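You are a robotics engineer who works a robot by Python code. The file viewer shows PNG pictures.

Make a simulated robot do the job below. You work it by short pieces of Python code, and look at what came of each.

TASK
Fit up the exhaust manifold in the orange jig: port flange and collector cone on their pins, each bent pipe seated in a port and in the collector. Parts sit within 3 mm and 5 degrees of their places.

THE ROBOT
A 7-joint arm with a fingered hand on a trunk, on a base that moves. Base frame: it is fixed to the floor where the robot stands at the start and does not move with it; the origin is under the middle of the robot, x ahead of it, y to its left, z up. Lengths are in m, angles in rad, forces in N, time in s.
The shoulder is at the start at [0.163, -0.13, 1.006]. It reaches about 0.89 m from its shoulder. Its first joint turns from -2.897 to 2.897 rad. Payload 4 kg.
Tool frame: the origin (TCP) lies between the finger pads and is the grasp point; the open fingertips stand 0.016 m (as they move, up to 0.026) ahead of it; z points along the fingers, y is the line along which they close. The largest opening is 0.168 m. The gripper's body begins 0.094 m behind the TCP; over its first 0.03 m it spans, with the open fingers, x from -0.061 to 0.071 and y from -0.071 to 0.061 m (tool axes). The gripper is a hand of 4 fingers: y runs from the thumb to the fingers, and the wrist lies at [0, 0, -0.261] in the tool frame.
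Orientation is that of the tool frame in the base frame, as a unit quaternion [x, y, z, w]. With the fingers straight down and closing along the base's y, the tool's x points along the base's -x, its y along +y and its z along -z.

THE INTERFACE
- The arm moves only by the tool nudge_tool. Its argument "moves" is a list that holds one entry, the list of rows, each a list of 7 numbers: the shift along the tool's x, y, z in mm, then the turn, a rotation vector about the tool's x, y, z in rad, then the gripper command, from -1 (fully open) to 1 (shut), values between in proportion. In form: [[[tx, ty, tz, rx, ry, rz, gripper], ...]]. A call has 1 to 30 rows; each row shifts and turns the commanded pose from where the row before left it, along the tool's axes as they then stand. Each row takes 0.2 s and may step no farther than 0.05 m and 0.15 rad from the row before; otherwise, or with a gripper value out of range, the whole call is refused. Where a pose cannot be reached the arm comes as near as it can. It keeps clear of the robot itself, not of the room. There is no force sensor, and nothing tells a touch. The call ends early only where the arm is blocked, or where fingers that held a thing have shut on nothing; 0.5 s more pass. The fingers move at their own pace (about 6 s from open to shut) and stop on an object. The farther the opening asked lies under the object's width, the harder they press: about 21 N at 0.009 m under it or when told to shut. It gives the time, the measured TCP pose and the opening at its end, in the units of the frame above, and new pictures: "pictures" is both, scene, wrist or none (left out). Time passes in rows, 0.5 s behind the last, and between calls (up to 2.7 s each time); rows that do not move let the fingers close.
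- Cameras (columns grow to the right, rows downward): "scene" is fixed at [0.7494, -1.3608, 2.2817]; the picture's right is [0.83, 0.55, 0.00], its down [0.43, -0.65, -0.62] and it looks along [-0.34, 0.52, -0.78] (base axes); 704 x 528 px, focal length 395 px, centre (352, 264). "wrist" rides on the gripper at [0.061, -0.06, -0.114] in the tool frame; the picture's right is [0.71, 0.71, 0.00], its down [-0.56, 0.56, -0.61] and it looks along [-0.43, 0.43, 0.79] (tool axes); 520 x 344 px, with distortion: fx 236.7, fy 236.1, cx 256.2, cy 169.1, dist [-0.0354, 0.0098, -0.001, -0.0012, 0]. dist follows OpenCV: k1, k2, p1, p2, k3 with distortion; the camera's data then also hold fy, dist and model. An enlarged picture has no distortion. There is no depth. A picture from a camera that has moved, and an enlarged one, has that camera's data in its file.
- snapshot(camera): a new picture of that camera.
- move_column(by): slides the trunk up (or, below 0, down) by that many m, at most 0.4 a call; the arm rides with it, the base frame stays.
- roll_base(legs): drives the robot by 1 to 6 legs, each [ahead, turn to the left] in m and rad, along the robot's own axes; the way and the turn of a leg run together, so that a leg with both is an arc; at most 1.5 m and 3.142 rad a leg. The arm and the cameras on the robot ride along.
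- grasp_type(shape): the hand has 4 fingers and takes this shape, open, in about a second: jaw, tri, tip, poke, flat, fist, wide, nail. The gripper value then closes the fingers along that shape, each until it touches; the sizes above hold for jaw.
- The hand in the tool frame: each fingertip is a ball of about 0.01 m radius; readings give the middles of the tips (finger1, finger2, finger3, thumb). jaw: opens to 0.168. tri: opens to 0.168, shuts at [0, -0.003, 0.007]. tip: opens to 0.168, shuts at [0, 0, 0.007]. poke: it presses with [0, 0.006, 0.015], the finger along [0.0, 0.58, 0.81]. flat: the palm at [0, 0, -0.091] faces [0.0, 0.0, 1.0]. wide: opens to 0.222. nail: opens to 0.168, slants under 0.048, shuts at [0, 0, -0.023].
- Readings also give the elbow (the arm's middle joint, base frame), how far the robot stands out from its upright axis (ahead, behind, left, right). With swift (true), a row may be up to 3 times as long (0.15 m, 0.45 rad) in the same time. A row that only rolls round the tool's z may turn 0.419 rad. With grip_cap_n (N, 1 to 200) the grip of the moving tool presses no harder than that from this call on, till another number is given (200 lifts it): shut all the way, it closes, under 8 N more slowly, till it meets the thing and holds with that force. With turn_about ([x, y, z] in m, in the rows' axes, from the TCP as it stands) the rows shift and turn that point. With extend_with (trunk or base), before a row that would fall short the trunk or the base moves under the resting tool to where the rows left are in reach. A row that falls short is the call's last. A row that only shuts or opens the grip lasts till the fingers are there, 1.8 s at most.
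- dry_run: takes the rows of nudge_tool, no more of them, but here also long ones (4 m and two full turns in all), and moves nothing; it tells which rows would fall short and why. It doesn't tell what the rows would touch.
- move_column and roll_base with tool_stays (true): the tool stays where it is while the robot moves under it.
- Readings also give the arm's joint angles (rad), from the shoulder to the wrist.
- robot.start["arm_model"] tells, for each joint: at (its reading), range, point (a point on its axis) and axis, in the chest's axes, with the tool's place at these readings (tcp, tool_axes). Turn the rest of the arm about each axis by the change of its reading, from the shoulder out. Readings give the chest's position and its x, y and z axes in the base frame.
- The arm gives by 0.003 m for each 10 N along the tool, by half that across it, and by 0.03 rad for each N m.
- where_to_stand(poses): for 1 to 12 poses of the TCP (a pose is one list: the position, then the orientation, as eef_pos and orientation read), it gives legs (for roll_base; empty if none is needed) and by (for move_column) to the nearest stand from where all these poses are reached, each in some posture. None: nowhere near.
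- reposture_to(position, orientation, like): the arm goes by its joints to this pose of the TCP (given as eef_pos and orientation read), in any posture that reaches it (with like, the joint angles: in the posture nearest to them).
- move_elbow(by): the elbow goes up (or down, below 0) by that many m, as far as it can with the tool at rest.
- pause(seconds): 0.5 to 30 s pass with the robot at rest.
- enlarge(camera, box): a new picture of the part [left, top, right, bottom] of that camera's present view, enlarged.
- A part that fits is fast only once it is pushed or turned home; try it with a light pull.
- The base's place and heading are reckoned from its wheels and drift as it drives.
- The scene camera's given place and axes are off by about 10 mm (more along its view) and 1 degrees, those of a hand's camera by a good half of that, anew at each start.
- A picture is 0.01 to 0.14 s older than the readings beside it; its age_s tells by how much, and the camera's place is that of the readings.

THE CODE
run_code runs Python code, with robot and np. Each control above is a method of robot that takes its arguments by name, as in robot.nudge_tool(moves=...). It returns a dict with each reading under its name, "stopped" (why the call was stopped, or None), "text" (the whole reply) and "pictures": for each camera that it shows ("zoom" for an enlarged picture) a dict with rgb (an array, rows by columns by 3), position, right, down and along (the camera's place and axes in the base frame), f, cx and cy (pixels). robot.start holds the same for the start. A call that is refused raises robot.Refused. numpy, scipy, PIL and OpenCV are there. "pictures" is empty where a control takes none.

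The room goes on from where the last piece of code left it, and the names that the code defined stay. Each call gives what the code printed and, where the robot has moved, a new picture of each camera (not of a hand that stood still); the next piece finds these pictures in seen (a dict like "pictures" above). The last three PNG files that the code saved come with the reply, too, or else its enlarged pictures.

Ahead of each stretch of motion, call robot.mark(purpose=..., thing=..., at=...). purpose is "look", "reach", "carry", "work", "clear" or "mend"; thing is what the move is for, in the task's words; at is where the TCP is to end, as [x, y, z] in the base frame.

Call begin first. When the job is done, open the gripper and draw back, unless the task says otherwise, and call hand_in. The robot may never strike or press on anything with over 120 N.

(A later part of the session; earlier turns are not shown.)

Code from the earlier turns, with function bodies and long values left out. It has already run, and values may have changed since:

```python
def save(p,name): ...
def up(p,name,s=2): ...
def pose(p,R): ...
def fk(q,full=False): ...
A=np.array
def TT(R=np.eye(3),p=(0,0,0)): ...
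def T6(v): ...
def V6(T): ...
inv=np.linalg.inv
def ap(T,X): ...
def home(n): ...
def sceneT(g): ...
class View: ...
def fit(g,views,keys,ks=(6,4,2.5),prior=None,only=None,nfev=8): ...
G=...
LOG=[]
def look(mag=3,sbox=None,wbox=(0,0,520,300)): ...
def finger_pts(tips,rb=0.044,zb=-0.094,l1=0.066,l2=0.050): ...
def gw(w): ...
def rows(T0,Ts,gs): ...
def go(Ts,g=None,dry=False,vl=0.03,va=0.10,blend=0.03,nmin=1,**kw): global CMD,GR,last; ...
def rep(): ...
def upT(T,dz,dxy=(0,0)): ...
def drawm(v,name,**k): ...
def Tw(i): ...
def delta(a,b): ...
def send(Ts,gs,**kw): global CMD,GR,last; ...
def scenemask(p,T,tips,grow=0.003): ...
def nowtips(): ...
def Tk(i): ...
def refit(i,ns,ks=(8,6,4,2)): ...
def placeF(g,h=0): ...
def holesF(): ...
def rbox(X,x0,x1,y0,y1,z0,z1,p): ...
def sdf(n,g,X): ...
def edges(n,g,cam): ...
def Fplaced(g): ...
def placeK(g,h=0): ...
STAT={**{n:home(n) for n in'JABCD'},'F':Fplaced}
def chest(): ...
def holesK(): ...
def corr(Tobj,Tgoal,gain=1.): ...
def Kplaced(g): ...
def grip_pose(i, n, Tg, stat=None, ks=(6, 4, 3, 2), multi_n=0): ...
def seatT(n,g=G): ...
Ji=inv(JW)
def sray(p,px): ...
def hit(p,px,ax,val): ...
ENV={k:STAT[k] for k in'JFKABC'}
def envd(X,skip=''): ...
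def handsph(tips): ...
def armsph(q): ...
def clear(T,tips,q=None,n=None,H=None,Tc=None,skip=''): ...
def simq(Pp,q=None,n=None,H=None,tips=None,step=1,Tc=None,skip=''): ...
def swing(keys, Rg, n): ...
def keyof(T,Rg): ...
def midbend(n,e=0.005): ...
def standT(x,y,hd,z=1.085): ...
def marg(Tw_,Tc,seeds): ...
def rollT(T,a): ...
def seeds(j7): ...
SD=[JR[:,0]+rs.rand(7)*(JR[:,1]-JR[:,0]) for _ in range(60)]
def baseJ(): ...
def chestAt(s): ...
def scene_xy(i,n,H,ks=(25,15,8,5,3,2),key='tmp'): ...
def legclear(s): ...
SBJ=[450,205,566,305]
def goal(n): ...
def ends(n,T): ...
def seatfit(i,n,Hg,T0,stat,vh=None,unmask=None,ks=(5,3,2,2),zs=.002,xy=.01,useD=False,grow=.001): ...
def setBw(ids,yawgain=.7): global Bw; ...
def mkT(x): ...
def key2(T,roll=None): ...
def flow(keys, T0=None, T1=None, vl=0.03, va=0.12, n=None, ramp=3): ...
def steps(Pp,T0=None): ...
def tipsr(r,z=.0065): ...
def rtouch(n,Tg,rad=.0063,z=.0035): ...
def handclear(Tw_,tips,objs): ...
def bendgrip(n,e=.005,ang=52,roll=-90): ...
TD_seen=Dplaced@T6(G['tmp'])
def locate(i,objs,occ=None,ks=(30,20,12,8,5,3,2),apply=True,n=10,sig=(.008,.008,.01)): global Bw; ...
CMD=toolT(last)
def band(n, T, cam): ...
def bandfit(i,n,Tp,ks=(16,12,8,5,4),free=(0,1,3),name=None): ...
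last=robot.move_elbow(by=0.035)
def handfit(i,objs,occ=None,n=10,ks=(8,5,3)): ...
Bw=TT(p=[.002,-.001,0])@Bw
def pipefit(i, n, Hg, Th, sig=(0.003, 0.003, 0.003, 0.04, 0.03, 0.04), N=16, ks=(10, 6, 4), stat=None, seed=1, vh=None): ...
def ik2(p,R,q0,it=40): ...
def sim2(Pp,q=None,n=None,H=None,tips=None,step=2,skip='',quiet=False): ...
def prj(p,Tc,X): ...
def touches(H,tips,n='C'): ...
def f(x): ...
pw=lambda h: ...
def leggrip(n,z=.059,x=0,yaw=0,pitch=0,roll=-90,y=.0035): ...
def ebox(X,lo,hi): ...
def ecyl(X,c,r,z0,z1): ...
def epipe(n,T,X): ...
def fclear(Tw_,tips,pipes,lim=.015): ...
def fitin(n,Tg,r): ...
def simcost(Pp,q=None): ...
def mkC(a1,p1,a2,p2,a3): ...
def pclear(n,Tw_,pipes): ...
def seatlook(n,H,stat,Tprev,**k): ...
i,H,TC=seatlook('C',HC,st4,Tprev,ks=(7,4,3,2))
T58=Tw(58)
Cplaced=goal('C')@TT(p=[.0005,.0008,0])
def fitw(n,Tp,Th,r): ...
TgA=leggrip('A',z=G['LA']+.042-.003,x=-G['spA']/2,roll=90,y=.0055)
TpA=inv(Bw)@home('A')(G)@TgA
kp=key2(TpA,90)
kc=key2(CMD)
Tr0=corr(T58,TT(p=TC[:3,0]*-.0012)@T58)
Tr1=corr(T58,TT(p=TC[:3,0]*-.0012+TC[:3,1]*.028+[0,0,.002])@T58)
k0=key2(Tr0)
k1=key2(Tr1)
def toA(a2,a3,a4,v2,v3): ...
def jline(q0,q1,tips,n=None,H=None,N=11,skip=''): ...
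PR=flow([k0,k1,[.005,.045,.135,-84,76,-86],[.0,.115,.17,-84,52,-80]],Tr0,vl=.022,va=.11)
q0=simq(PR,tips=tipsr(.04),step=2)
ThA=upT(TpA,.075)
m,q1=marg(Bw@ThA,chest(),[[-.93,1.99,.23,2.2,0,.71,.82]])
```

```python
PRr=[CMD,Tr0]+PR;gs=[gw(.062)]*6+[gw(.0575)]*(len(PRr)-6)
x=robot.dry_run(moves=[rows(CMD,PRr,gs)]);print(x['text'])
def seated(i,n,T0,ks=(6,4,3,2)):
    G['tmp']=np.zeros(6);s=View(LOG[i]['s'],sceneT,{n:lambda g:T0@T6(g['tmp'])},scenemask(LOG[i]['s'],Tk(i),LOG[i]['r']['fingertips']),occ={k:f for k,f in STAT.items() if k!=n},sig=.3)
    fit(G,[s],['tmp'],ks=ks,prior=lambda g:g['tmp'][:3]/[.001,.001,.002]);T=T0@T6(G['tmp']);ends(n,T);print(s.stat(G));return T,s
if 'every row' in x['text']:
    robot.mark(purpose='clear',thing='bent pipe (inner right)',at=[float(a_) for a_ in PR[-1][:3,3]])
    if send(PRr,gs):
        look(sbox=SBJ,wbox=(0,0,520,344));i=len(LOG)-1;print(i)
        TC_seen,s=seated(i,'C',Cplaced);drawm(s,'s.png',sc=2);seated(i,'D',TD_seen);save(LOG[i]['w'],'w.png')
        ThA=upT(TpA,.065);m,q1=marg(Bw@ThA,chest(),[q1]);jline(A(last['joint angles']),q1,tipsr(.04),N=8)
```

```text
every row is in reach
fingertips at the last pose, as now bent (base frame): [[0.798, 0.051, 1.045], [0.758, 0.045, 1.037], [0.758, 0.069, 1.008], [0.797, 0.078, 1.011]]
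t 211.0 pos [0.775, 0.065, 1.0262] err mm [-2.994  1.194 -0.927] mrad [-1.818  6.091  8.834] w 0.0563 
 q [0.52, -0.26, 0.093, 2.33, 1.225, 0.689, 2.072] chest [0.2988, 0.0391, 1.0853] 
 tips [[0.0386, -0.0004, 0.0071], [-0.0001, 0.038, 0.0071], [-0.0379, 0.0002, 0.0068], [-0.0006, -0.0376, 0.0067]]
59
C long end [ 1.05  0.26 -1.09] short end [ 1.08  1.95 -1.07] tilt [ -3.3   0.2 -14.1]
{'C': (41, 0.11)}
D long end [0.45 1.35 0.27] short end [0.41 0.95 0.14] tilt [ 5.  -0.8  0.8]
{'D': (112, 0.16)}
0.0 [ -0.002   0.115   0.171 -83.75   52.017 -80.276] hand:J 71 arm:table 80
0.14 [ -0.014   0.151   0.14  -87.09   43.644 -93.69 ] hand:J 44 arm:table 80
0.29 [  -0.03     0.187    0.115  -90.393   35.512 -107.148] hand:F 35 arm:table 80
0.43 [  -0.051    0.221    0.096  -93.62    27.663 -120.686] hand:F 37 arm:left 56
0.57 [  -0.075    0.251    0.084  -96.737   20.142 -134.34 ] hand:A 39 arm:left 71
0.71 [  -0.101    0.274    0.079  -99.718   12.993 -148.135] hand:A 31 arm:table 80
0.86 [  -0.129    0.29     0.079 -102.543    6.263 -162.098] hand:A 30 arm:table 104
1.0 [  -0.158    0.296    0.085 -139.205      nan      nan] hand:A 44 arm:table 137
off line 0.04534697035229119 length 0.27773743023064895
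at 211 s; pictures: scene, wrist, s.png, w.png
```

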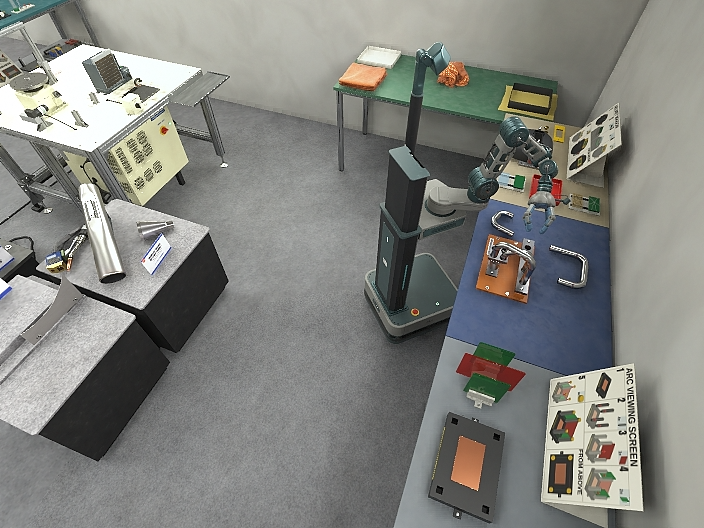

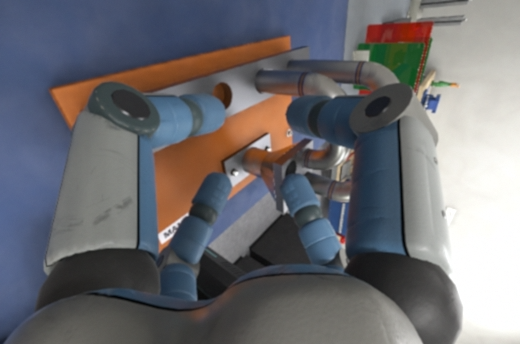

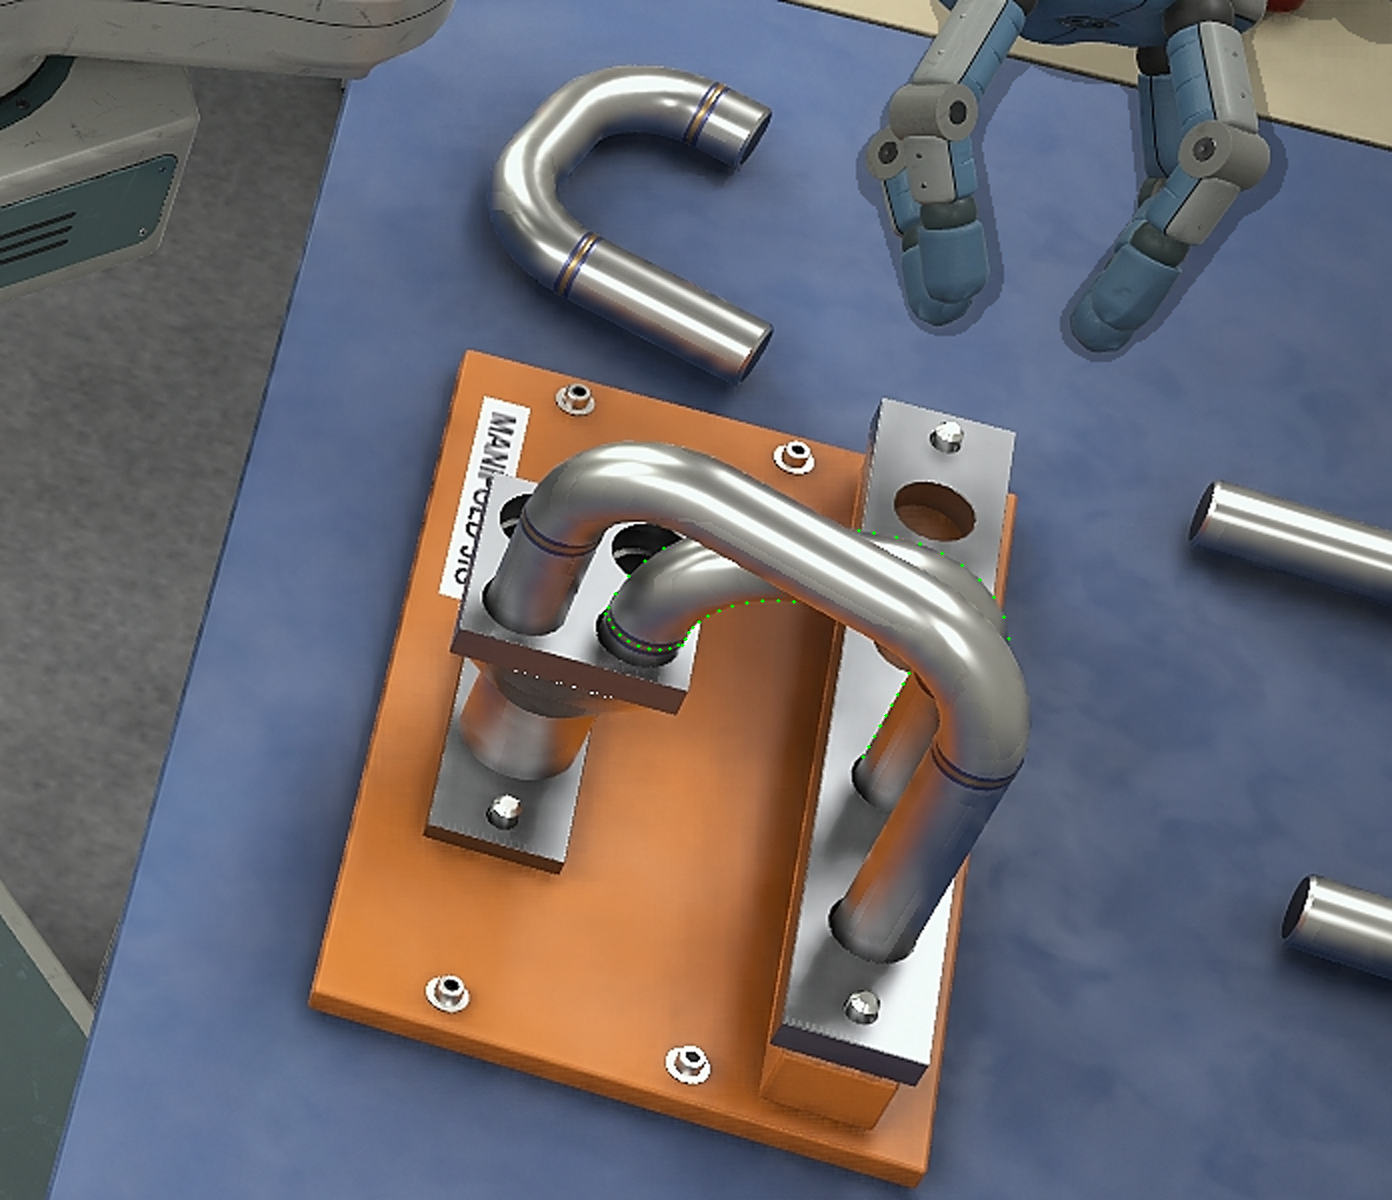

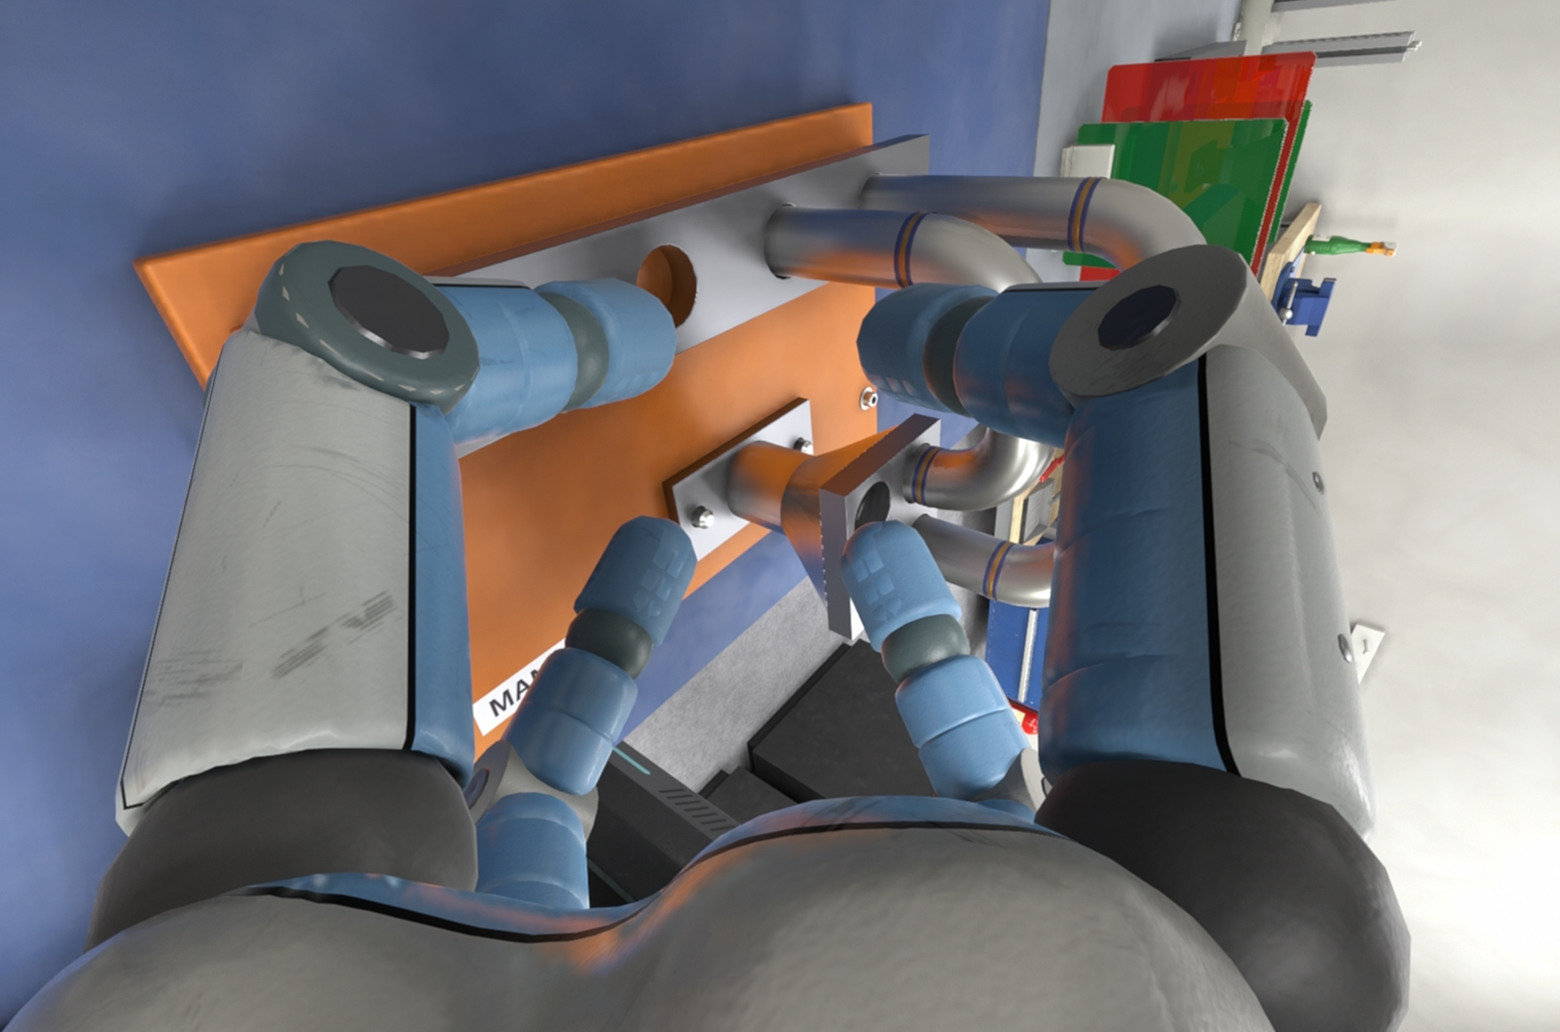

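```python
ThA=upT(TpA,.08);m,q1=marg(Bw@ThA,chest(),[q1]);pz=pose(ThA[:3,3],ThA[:3,:3]);print(pz,q1)
robot.mark(purpose='reach',thing='bent pipe (inner left)',at=[float(a_) for a_ in TpA[:3,3]])
try:
    last=robot.reposture_to(position=[float(a_) for a_ in pz[:3]],orientation=[float(a_) for a_ in pz[3:]],like=[float(a_) for a_ in q1]);print(last['text']);CMD=ThA.copy();rep()
    SBA=[455,170,571,270];look(sbox=SBA);i=len(LOG)-1;print(i,nowtips()*1000)
    v=handfit(i,{k:STAT[k] for k in 'AJFK'});drawm(v,'w.png',sc=1);up(LOG[i]['s'],'s.png',2)
    print('to goal',*delta(Tw(i),home('A')(G)@TgA))
except robot.Refused as e: print('refused',e)
```

```text
[0.5890292480288131, 0.21284524046248113, 0.9566269120562938, 0.9490585764973694, 0.31509969593255227, 0.0, 0.0] [-0.86   1.937  0.015  2.146 -0.     0.98   0.808]
t: 214.9
eef_pos: [0.5885, 0.2117, 0.9581]
orientation: [0.949, 0.315, 0.0, 0.0]
width: 0.0563
shape: jaw
fingertips: [[0.0386, -0.0004, 0.0071], [-0.0001, 0.038, 0.0071], [-0.0379, 0.0002, 0.0068], [-0.0006, -0.0376, 0.0067]]
joint angles: [-0.805, 1.899, -0.017, 2.178, -0.002, 0.983, 0.791]
elbow: [0.333, 0.2488, 1.3449]
trunk travel left (down, up): [-0.569, 0.021]
robot x, y, heading: [0.2987, 0.0433, 0.956]
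stands out: [0.411, 0.264, 0.267, 0.267]
chest position: [0.2977, 0.0411, 1.0841]
chest axes: [[0.5776, 0.8163, 0.0], [-0.8163, 0.5776, 0.0], [0.0, 0.0, 1.0]]
t 214.9 pos [0.5885, 0.2117, 0.9581] err mm [-0.529 -1.145  1.473] mrad [ 0.     0.    -0.152] w 0.0563 
 q [-0.805, 1.899, -0.017, 2.178, -0.002, 0.983, 0.791] chest [0.2977, 0.0411, 1.0841] 
 tips [[0.0386, -0.0004, 0.0071], [-0.0001, 0.038, 0.0071], [-0.0379, 0.0002, 0.0068], [-0.0006, -0.0376, 0.0067]]
60 [[ 37.868  -0.631   6.627]
 [ -0.039  38.459   6.627]
 [-37.73    0.348   6.627]
 [ -0.421 -37.94    6.627]]
w60 score 75.9 change [ 0.869 -0.506 -2.084  2.037 -7.252 -6.71 ]
{'A': (94, 0.44), 'J': (24, 0.13), 'F': (23, 0.4)} hand vs kin [0.04  1.998 1.147] [2.725 9.595 0.608]
to goal [  2.405  -0.685 -79.778] [-1.668 -8.288 -1.909]
at 215 s; pictures: scene, wrist, w.png, s.png
```

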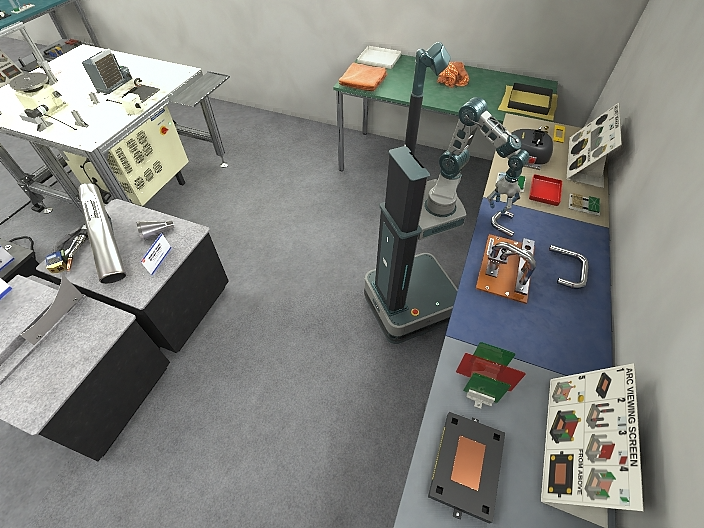

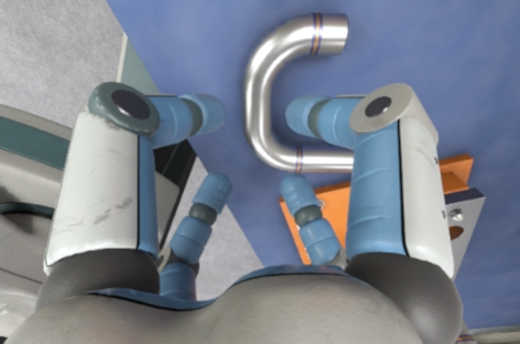

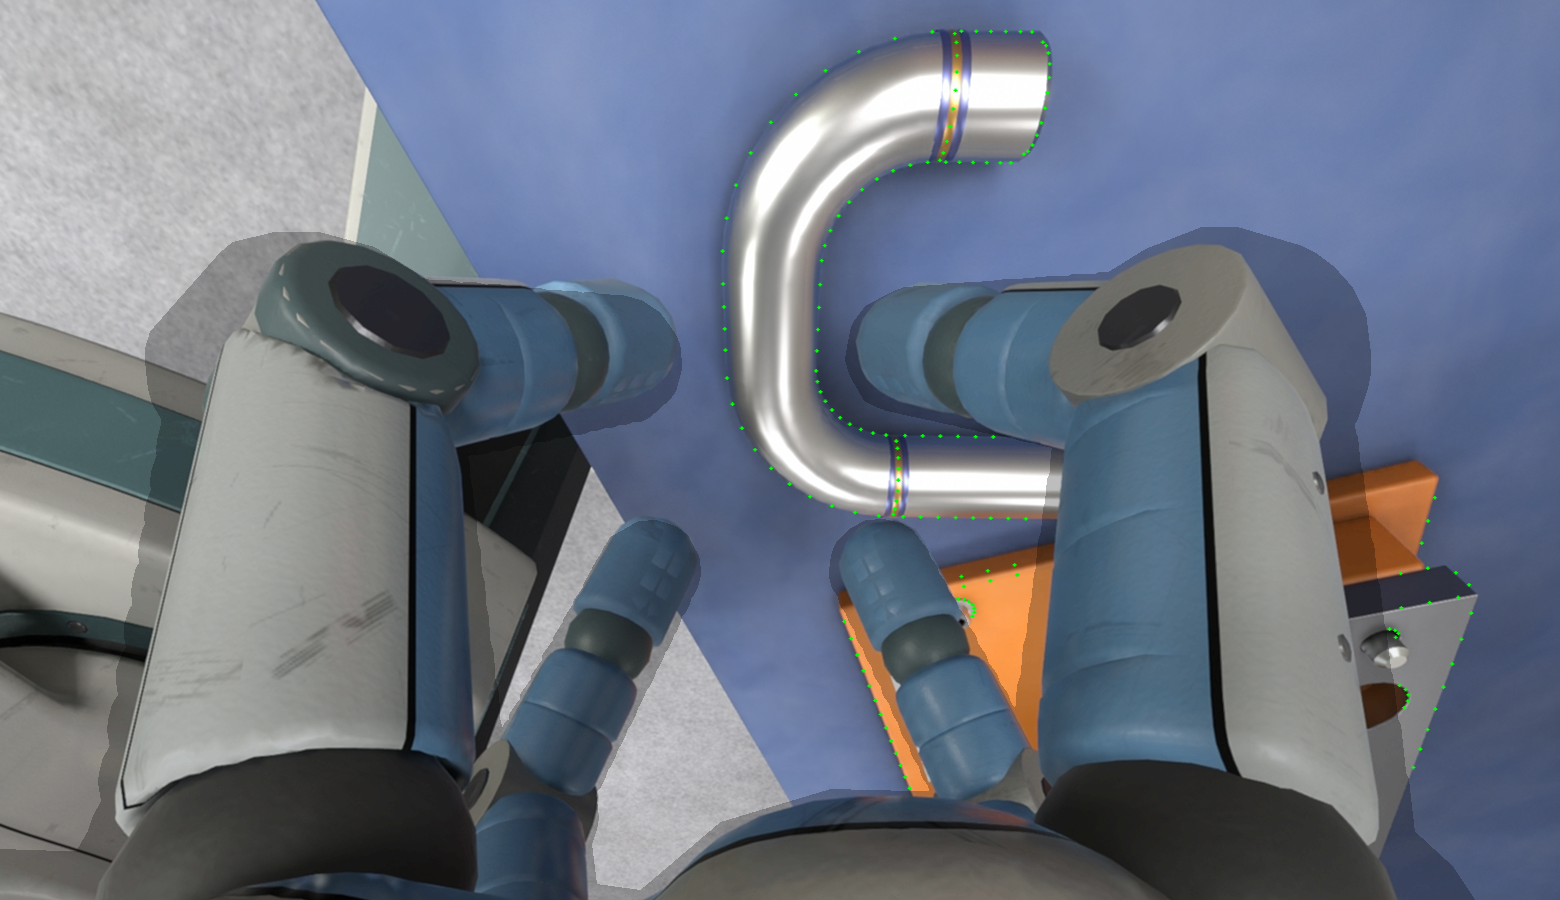

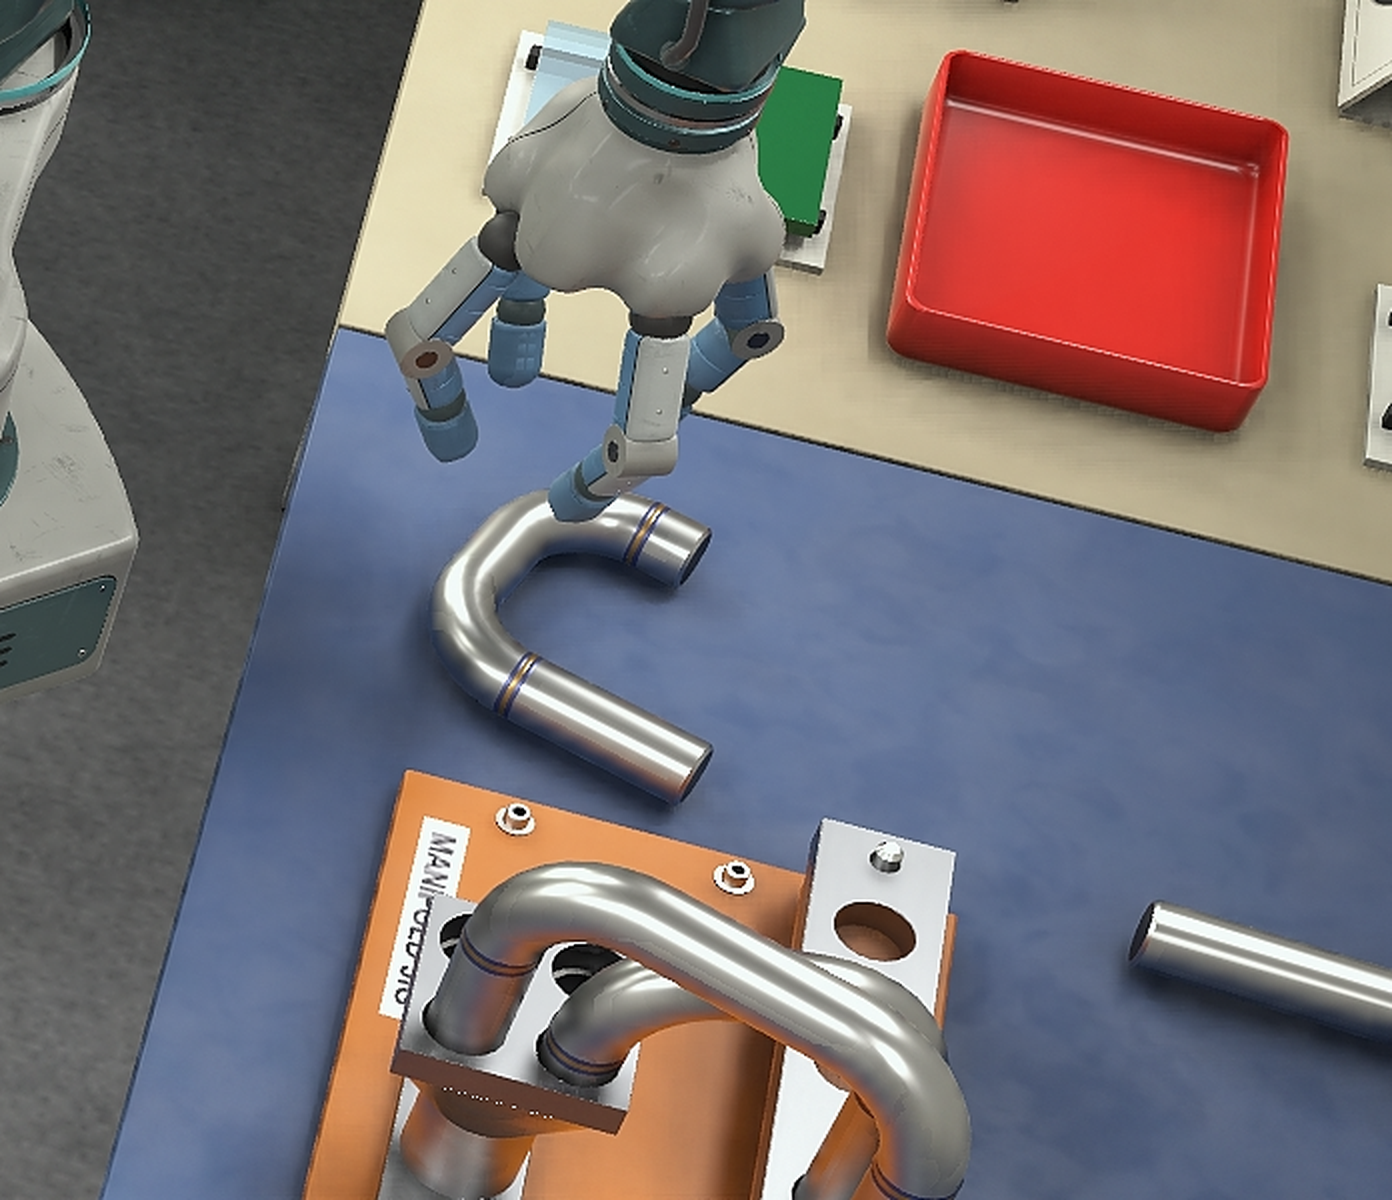

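```python
TgA=leggrip('A',z=G['LA']+.042-.003,x=-G['spA']/2,roll=90,y=.0068)
Tn_=corr(Tw(60),home('A')(G)@TgA);Tprev=Tw(60)@inv(Tk(60))
go([upT(Tn_,.02)],vl=.016)
look(sbox=SBA);i=len(LOG)-1;print(i)
v=handfit(i,{k:STAT[k] for k in 'AJF'});drawm(v,'w.png',sc=1)
print('to goal',*delta(Tw(i),home('A')(G)@TgA),'by kin',*delta(Tprev@Tk(i),home('A')(G)@TgA))
dz=delta(Tw(i),home('A')(G)@TgA)[0][2]/1000;print(fitw('A',home('A')(G),upT(Tw(i),dz),.038))
```

```text
t 216.4 pos [0.5912, 0.2129, 0.8991] err mm [-0.213  0.806  0.93 ] mrad [-1.923  0.656 -0.151] w 0.0563 
 q [-0.794, 1.887, 0.11, 2.269, 0.003, 0.754, 0.791] chest [0.2975, 0.0412, 1.0841] 
 tips [[0.0386, -0.0004, 0.0071], [-0.0001, 0.038, 0.0071], [-0.0379, 0.0002, 0.0068], [-0.0006, -0.0376, 0.0067]]
61
w61 score 54.4 change [-1.206  0.423 -0.198  3.916 -3.869 -4.735]
{'A': (72, 0.44), 'J': (12, 0.44), 'F': (33, 0.59)} hand vs kin [-1.772  0.449  0.112] [5.434 5.569 0.678]
to goal [  0.381  -0.654 -19.562] [-1.074  1.547 -1.04 ] by kin [ -0.875  -2.363 -20.568] [ 1.635 -2.48  -0.988]
[0.529 1.441 1.429 1.686]
at 216 s; pictures: scene, wrist, w.png
```

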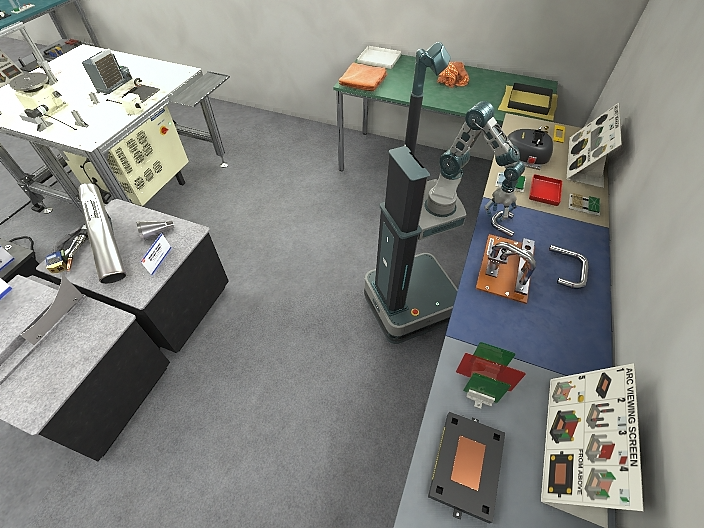

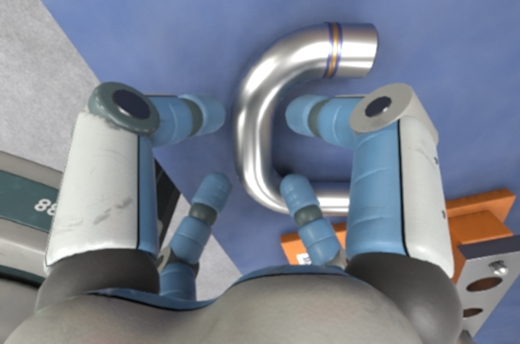

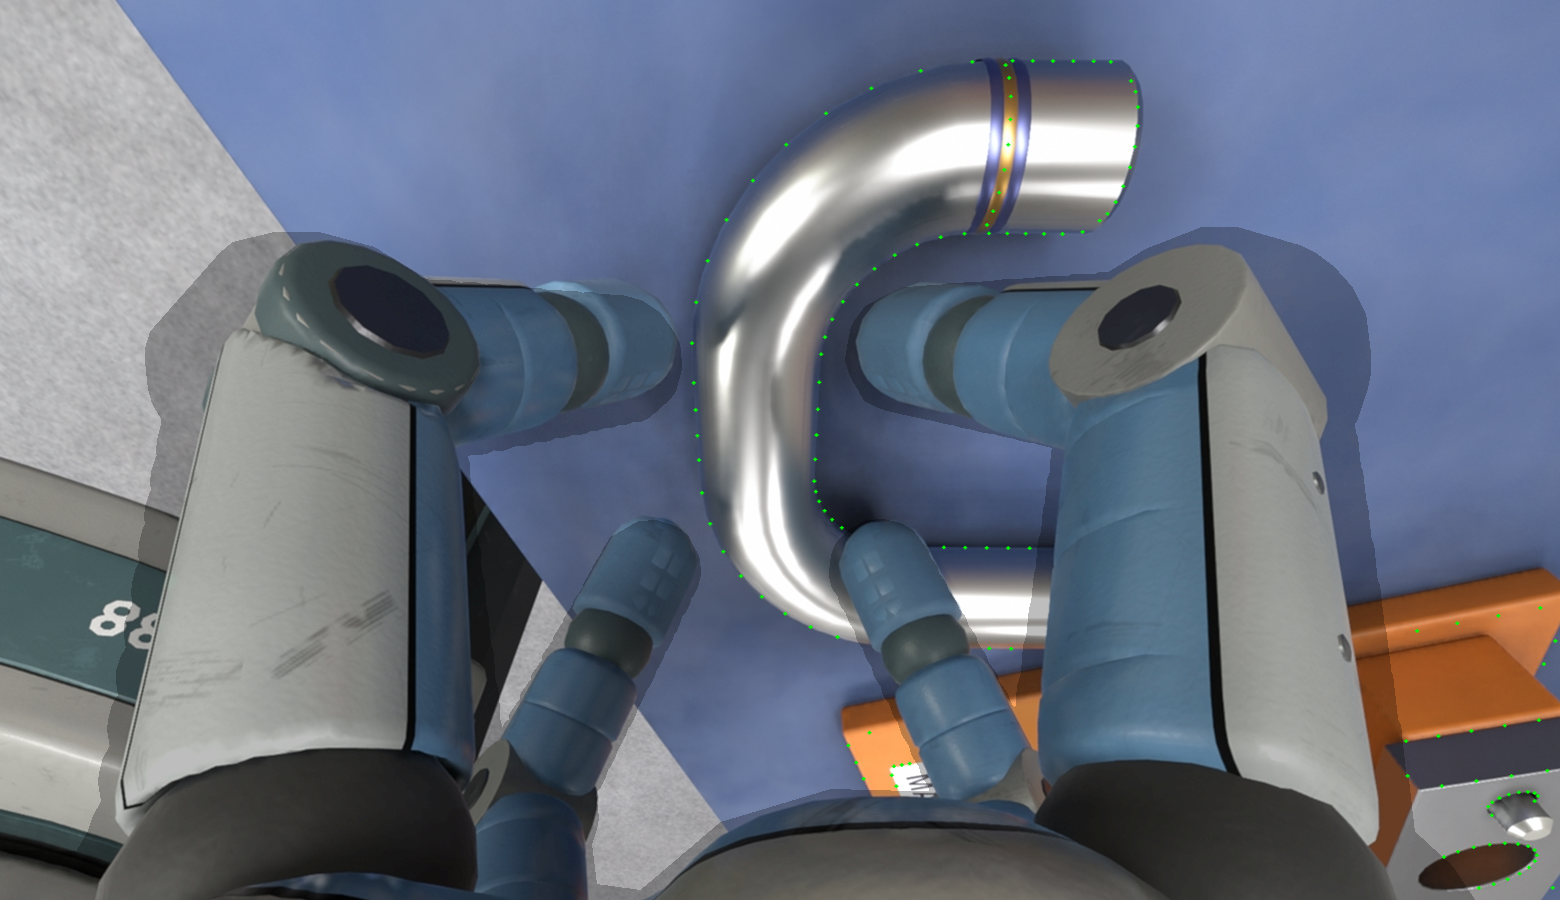

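```python
Tn_=corr(Tw(61),home('A')(G)@TgA);Tprev=Tw(61)@inv(Tk(61))
go([Tn_],vl=.007)
look(sbox=SBA);i=len(LOG)-1;print(i);s=refit(i,'A',ks=(5,3,2))
v=handfit(i,{k:STAT[k] for k in 'AJF'});drawm(v,'w.png',sc=1)
print('to goal',*delta(Tw(i),home('A')(G)@TgA));print((ap(inv(home('A')(G))@Tw(i),A(last['fingertips']))*1000).round(1))
```

```text
t 217.9 pos [0.5907, 0.2113, 0.8788] err mm [-1.076 -0.128  0.195] mrad [-0.273 -2.806  4.691] w 0.0563 
 q [-0.787, 1.885, 0.161, 2.292, 0.002, 0.681, 0.785] chest [0.2977, 0.0412, 1.084] 
 tips [[0.0386, -0.0004, 0.0071], [-0.0001, 0.038, 0.0071], [-0.0379, 0.0002, 0.0068], [-0.0006, -0.0376, 0.0067]]
62
{'A': array([ 0.049,  0.178, -0.008])} {'A': (104, 0.11)}
w62 score 39.7 change [ 0.353 -0.434 -1.594  0.989 -4.921 -3.32 ]
{'A': (60, 0.36), 'J': (1, 0.04), 'F': (11, 0.31)} hand vs kin [-0.206  1.448  0.881] [ 2.136  5.231 -0.21 ]
to goal [-0.206  0.527  0.11 ] [ 1.962  3.705 -0.291]
[[-84.2  -0.3  89.6]
 [-29.7  -0.3  89.8]
 [-29.7  -0.2 143.2]
 [-82.8  -0.2 143.6]]
at 218 s; pictures: scene, wrist, w.png
```

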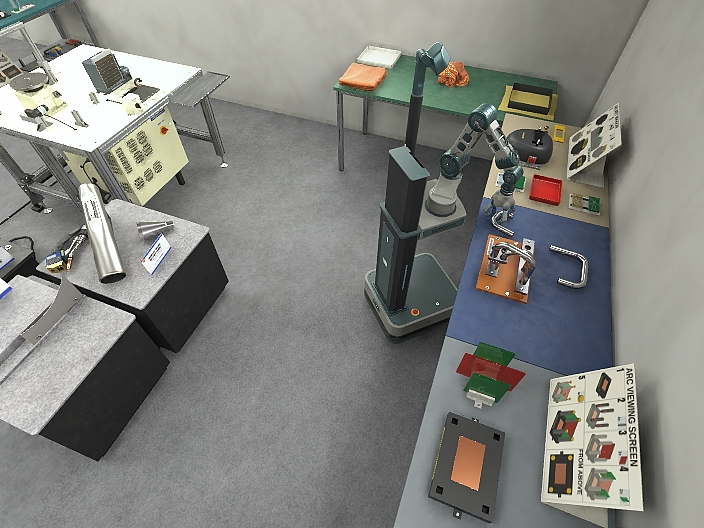

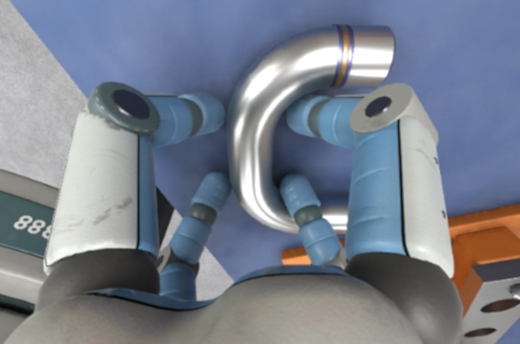

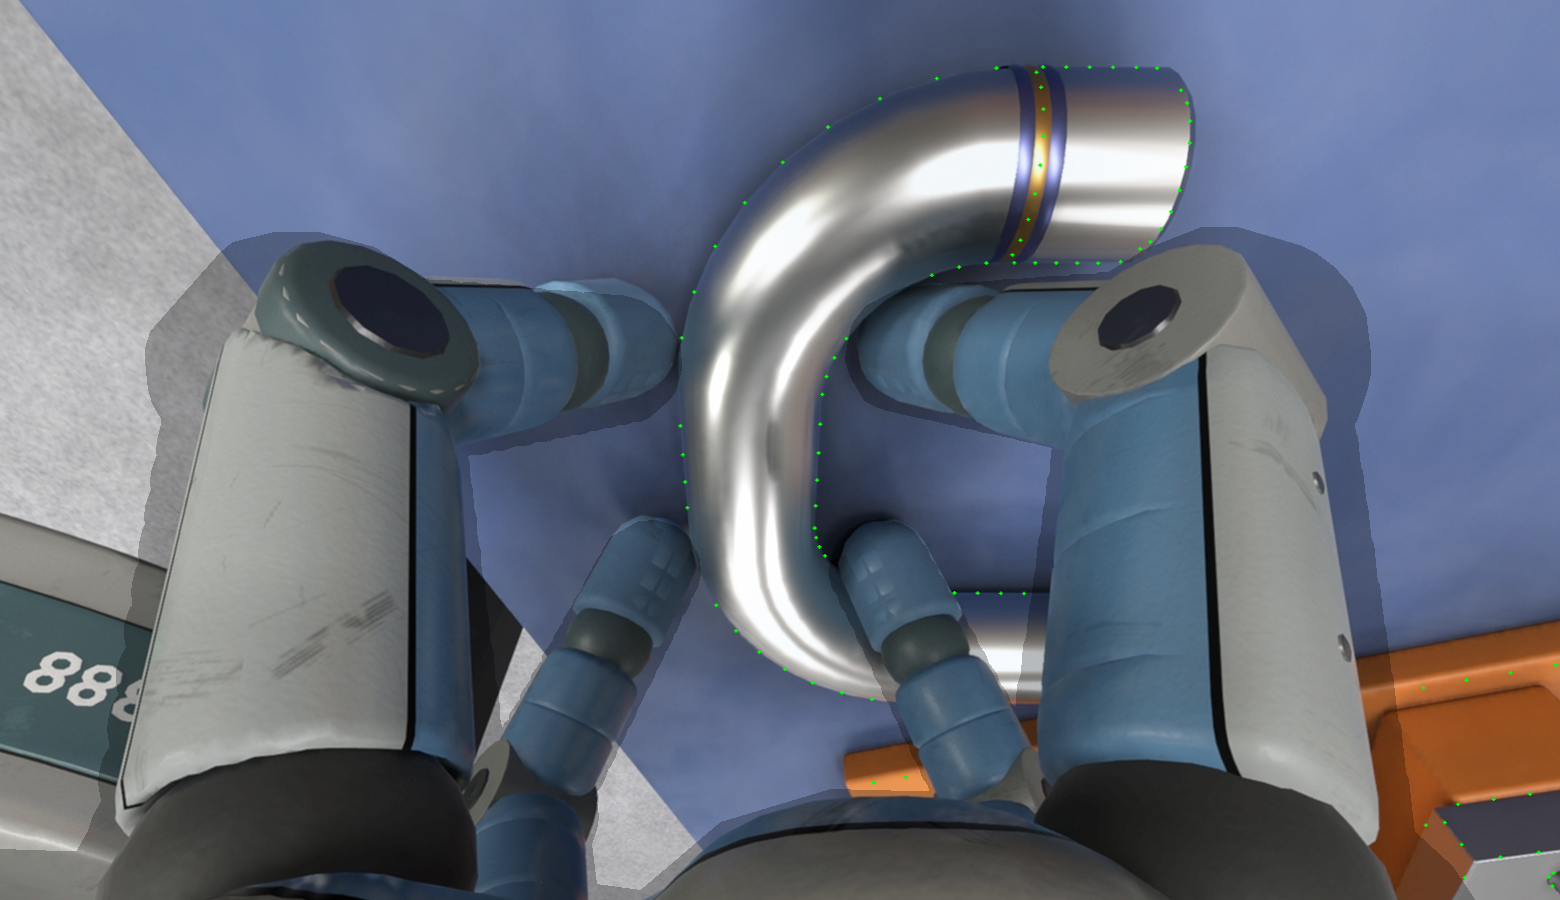

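```python
Tprev=Tw(62)@inv(Tk(62));HA0=inv(Tw(62))@home('A')(G)
send([CMD],[1.])
PTA=A([[0,0,0],[-.012,0,.108],[-.102,0,.108],[-.114,0,.056]])
look(sbox=SBA);i=len(LOG)-1;print(i)
HA,TA,v,s=pipefit(i,'A',TT(p=[0,0,-.001])@HA0@TT(p=[0,0,-.003]),Tprev@Tk(i),sig=(.002,.002,.002,.02,.02,.02),N=12);HA63=HA.copy()
print(V6(HA@inv(HA0))*1000,(ap(Ji@TA,PTA)*1000).round(1),(ap(inv(HA),A(last['fingertips']))*1000).round(1),sep='\n')
rr=np.linalg.norm(A(last['fingertips'])[:,:2],axis=1)
if (rr>.022).all() and (rr<.036).all():
    robot.mark(purpose='carry',thing='bent pipe (inner left)',at=[float(a_) for a_ in (inv(Bw)@goal('A')@inv(HA))[:3,3]])
    go([upT(CMD,.022)],vl=.008)
    look(sbox=SBA);i=len(LOG)-1;print(i)
    HA,TA,v,s=pipefit(i,'A',HA63,Tprev@Tk(i),sig=(.001,.001,.002,.03,.03,.01),N=12)
    print(V6(HA@inv(HA0))*1000,(ap(Ji@TA,PTA)*1000).round(1),(ap(inv(HA),A(last['fingertips']))*1000).round(1),sep='\n')
drawm(v,'w.png',sc=1);drawm(s,'s.png',sc=2)
```

```text
t 221.4 pos [0.5927, 0.2113, 0.8808] err mm [ 0.924 -0.128  2.195] mrad [ 4.135 -9.773  4.716] w 0.0385 
 q [-0.787, 1.89, 0.152, 2.292, -0.005, 0.682, 0.785] chest [0.2977, 0.0413, 1.084] 
 tips [[0.018, -0.0003, 0.0108], [0.0003, 0.019, 0.0047], [-0.0349, -0.0004, 0.0076], [0.0005, -0.0358, 0.007]]
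63
109.3 [-6.162 -3.087  1.732  9.158 -6.587  6.614] [ 0.682 -0.821 -0.376]
107.8 [-6.149 -3.058  1.832  8.998 -6.113  6.612] [ 0.65  -0.766 -0.337]
107.7 [-6.147 -3.062  1.835  9.044 -6.065  6.621] [ 0.649 -0.746 -0.358]
107.5 [-6.138 -3.058  1.847  9.057 -6.196  6.601] [ 0.64  -0.769 -0.32 ]
{'A': (50, 0.44)} {'A': (107, 0.11)} [-6.262 -3.189  1.423  9.71  -6.85   6.655] [0.038 0.057 0.097 1.339 1.489 0.58 ] [ 0.826 -0.844 -0.644]
[-4.148 -1.043  0.47   9.71  -6.85   6.655]
[[ -69.9  202.8   15. ]
 [-167.9  249.8   15.8]
 [-138.1  334.8   16.5]
 [ -85.1  328.9   16.2]]
[[-71.8  -3.4 100.4]
 [-45.7   2.8  99.2]
 [-34.2  -0.7 137.6]
 [-84.3  -0.3 138. ]]
at 221 s; pictures: scene, wrist, w.png, s.png
```

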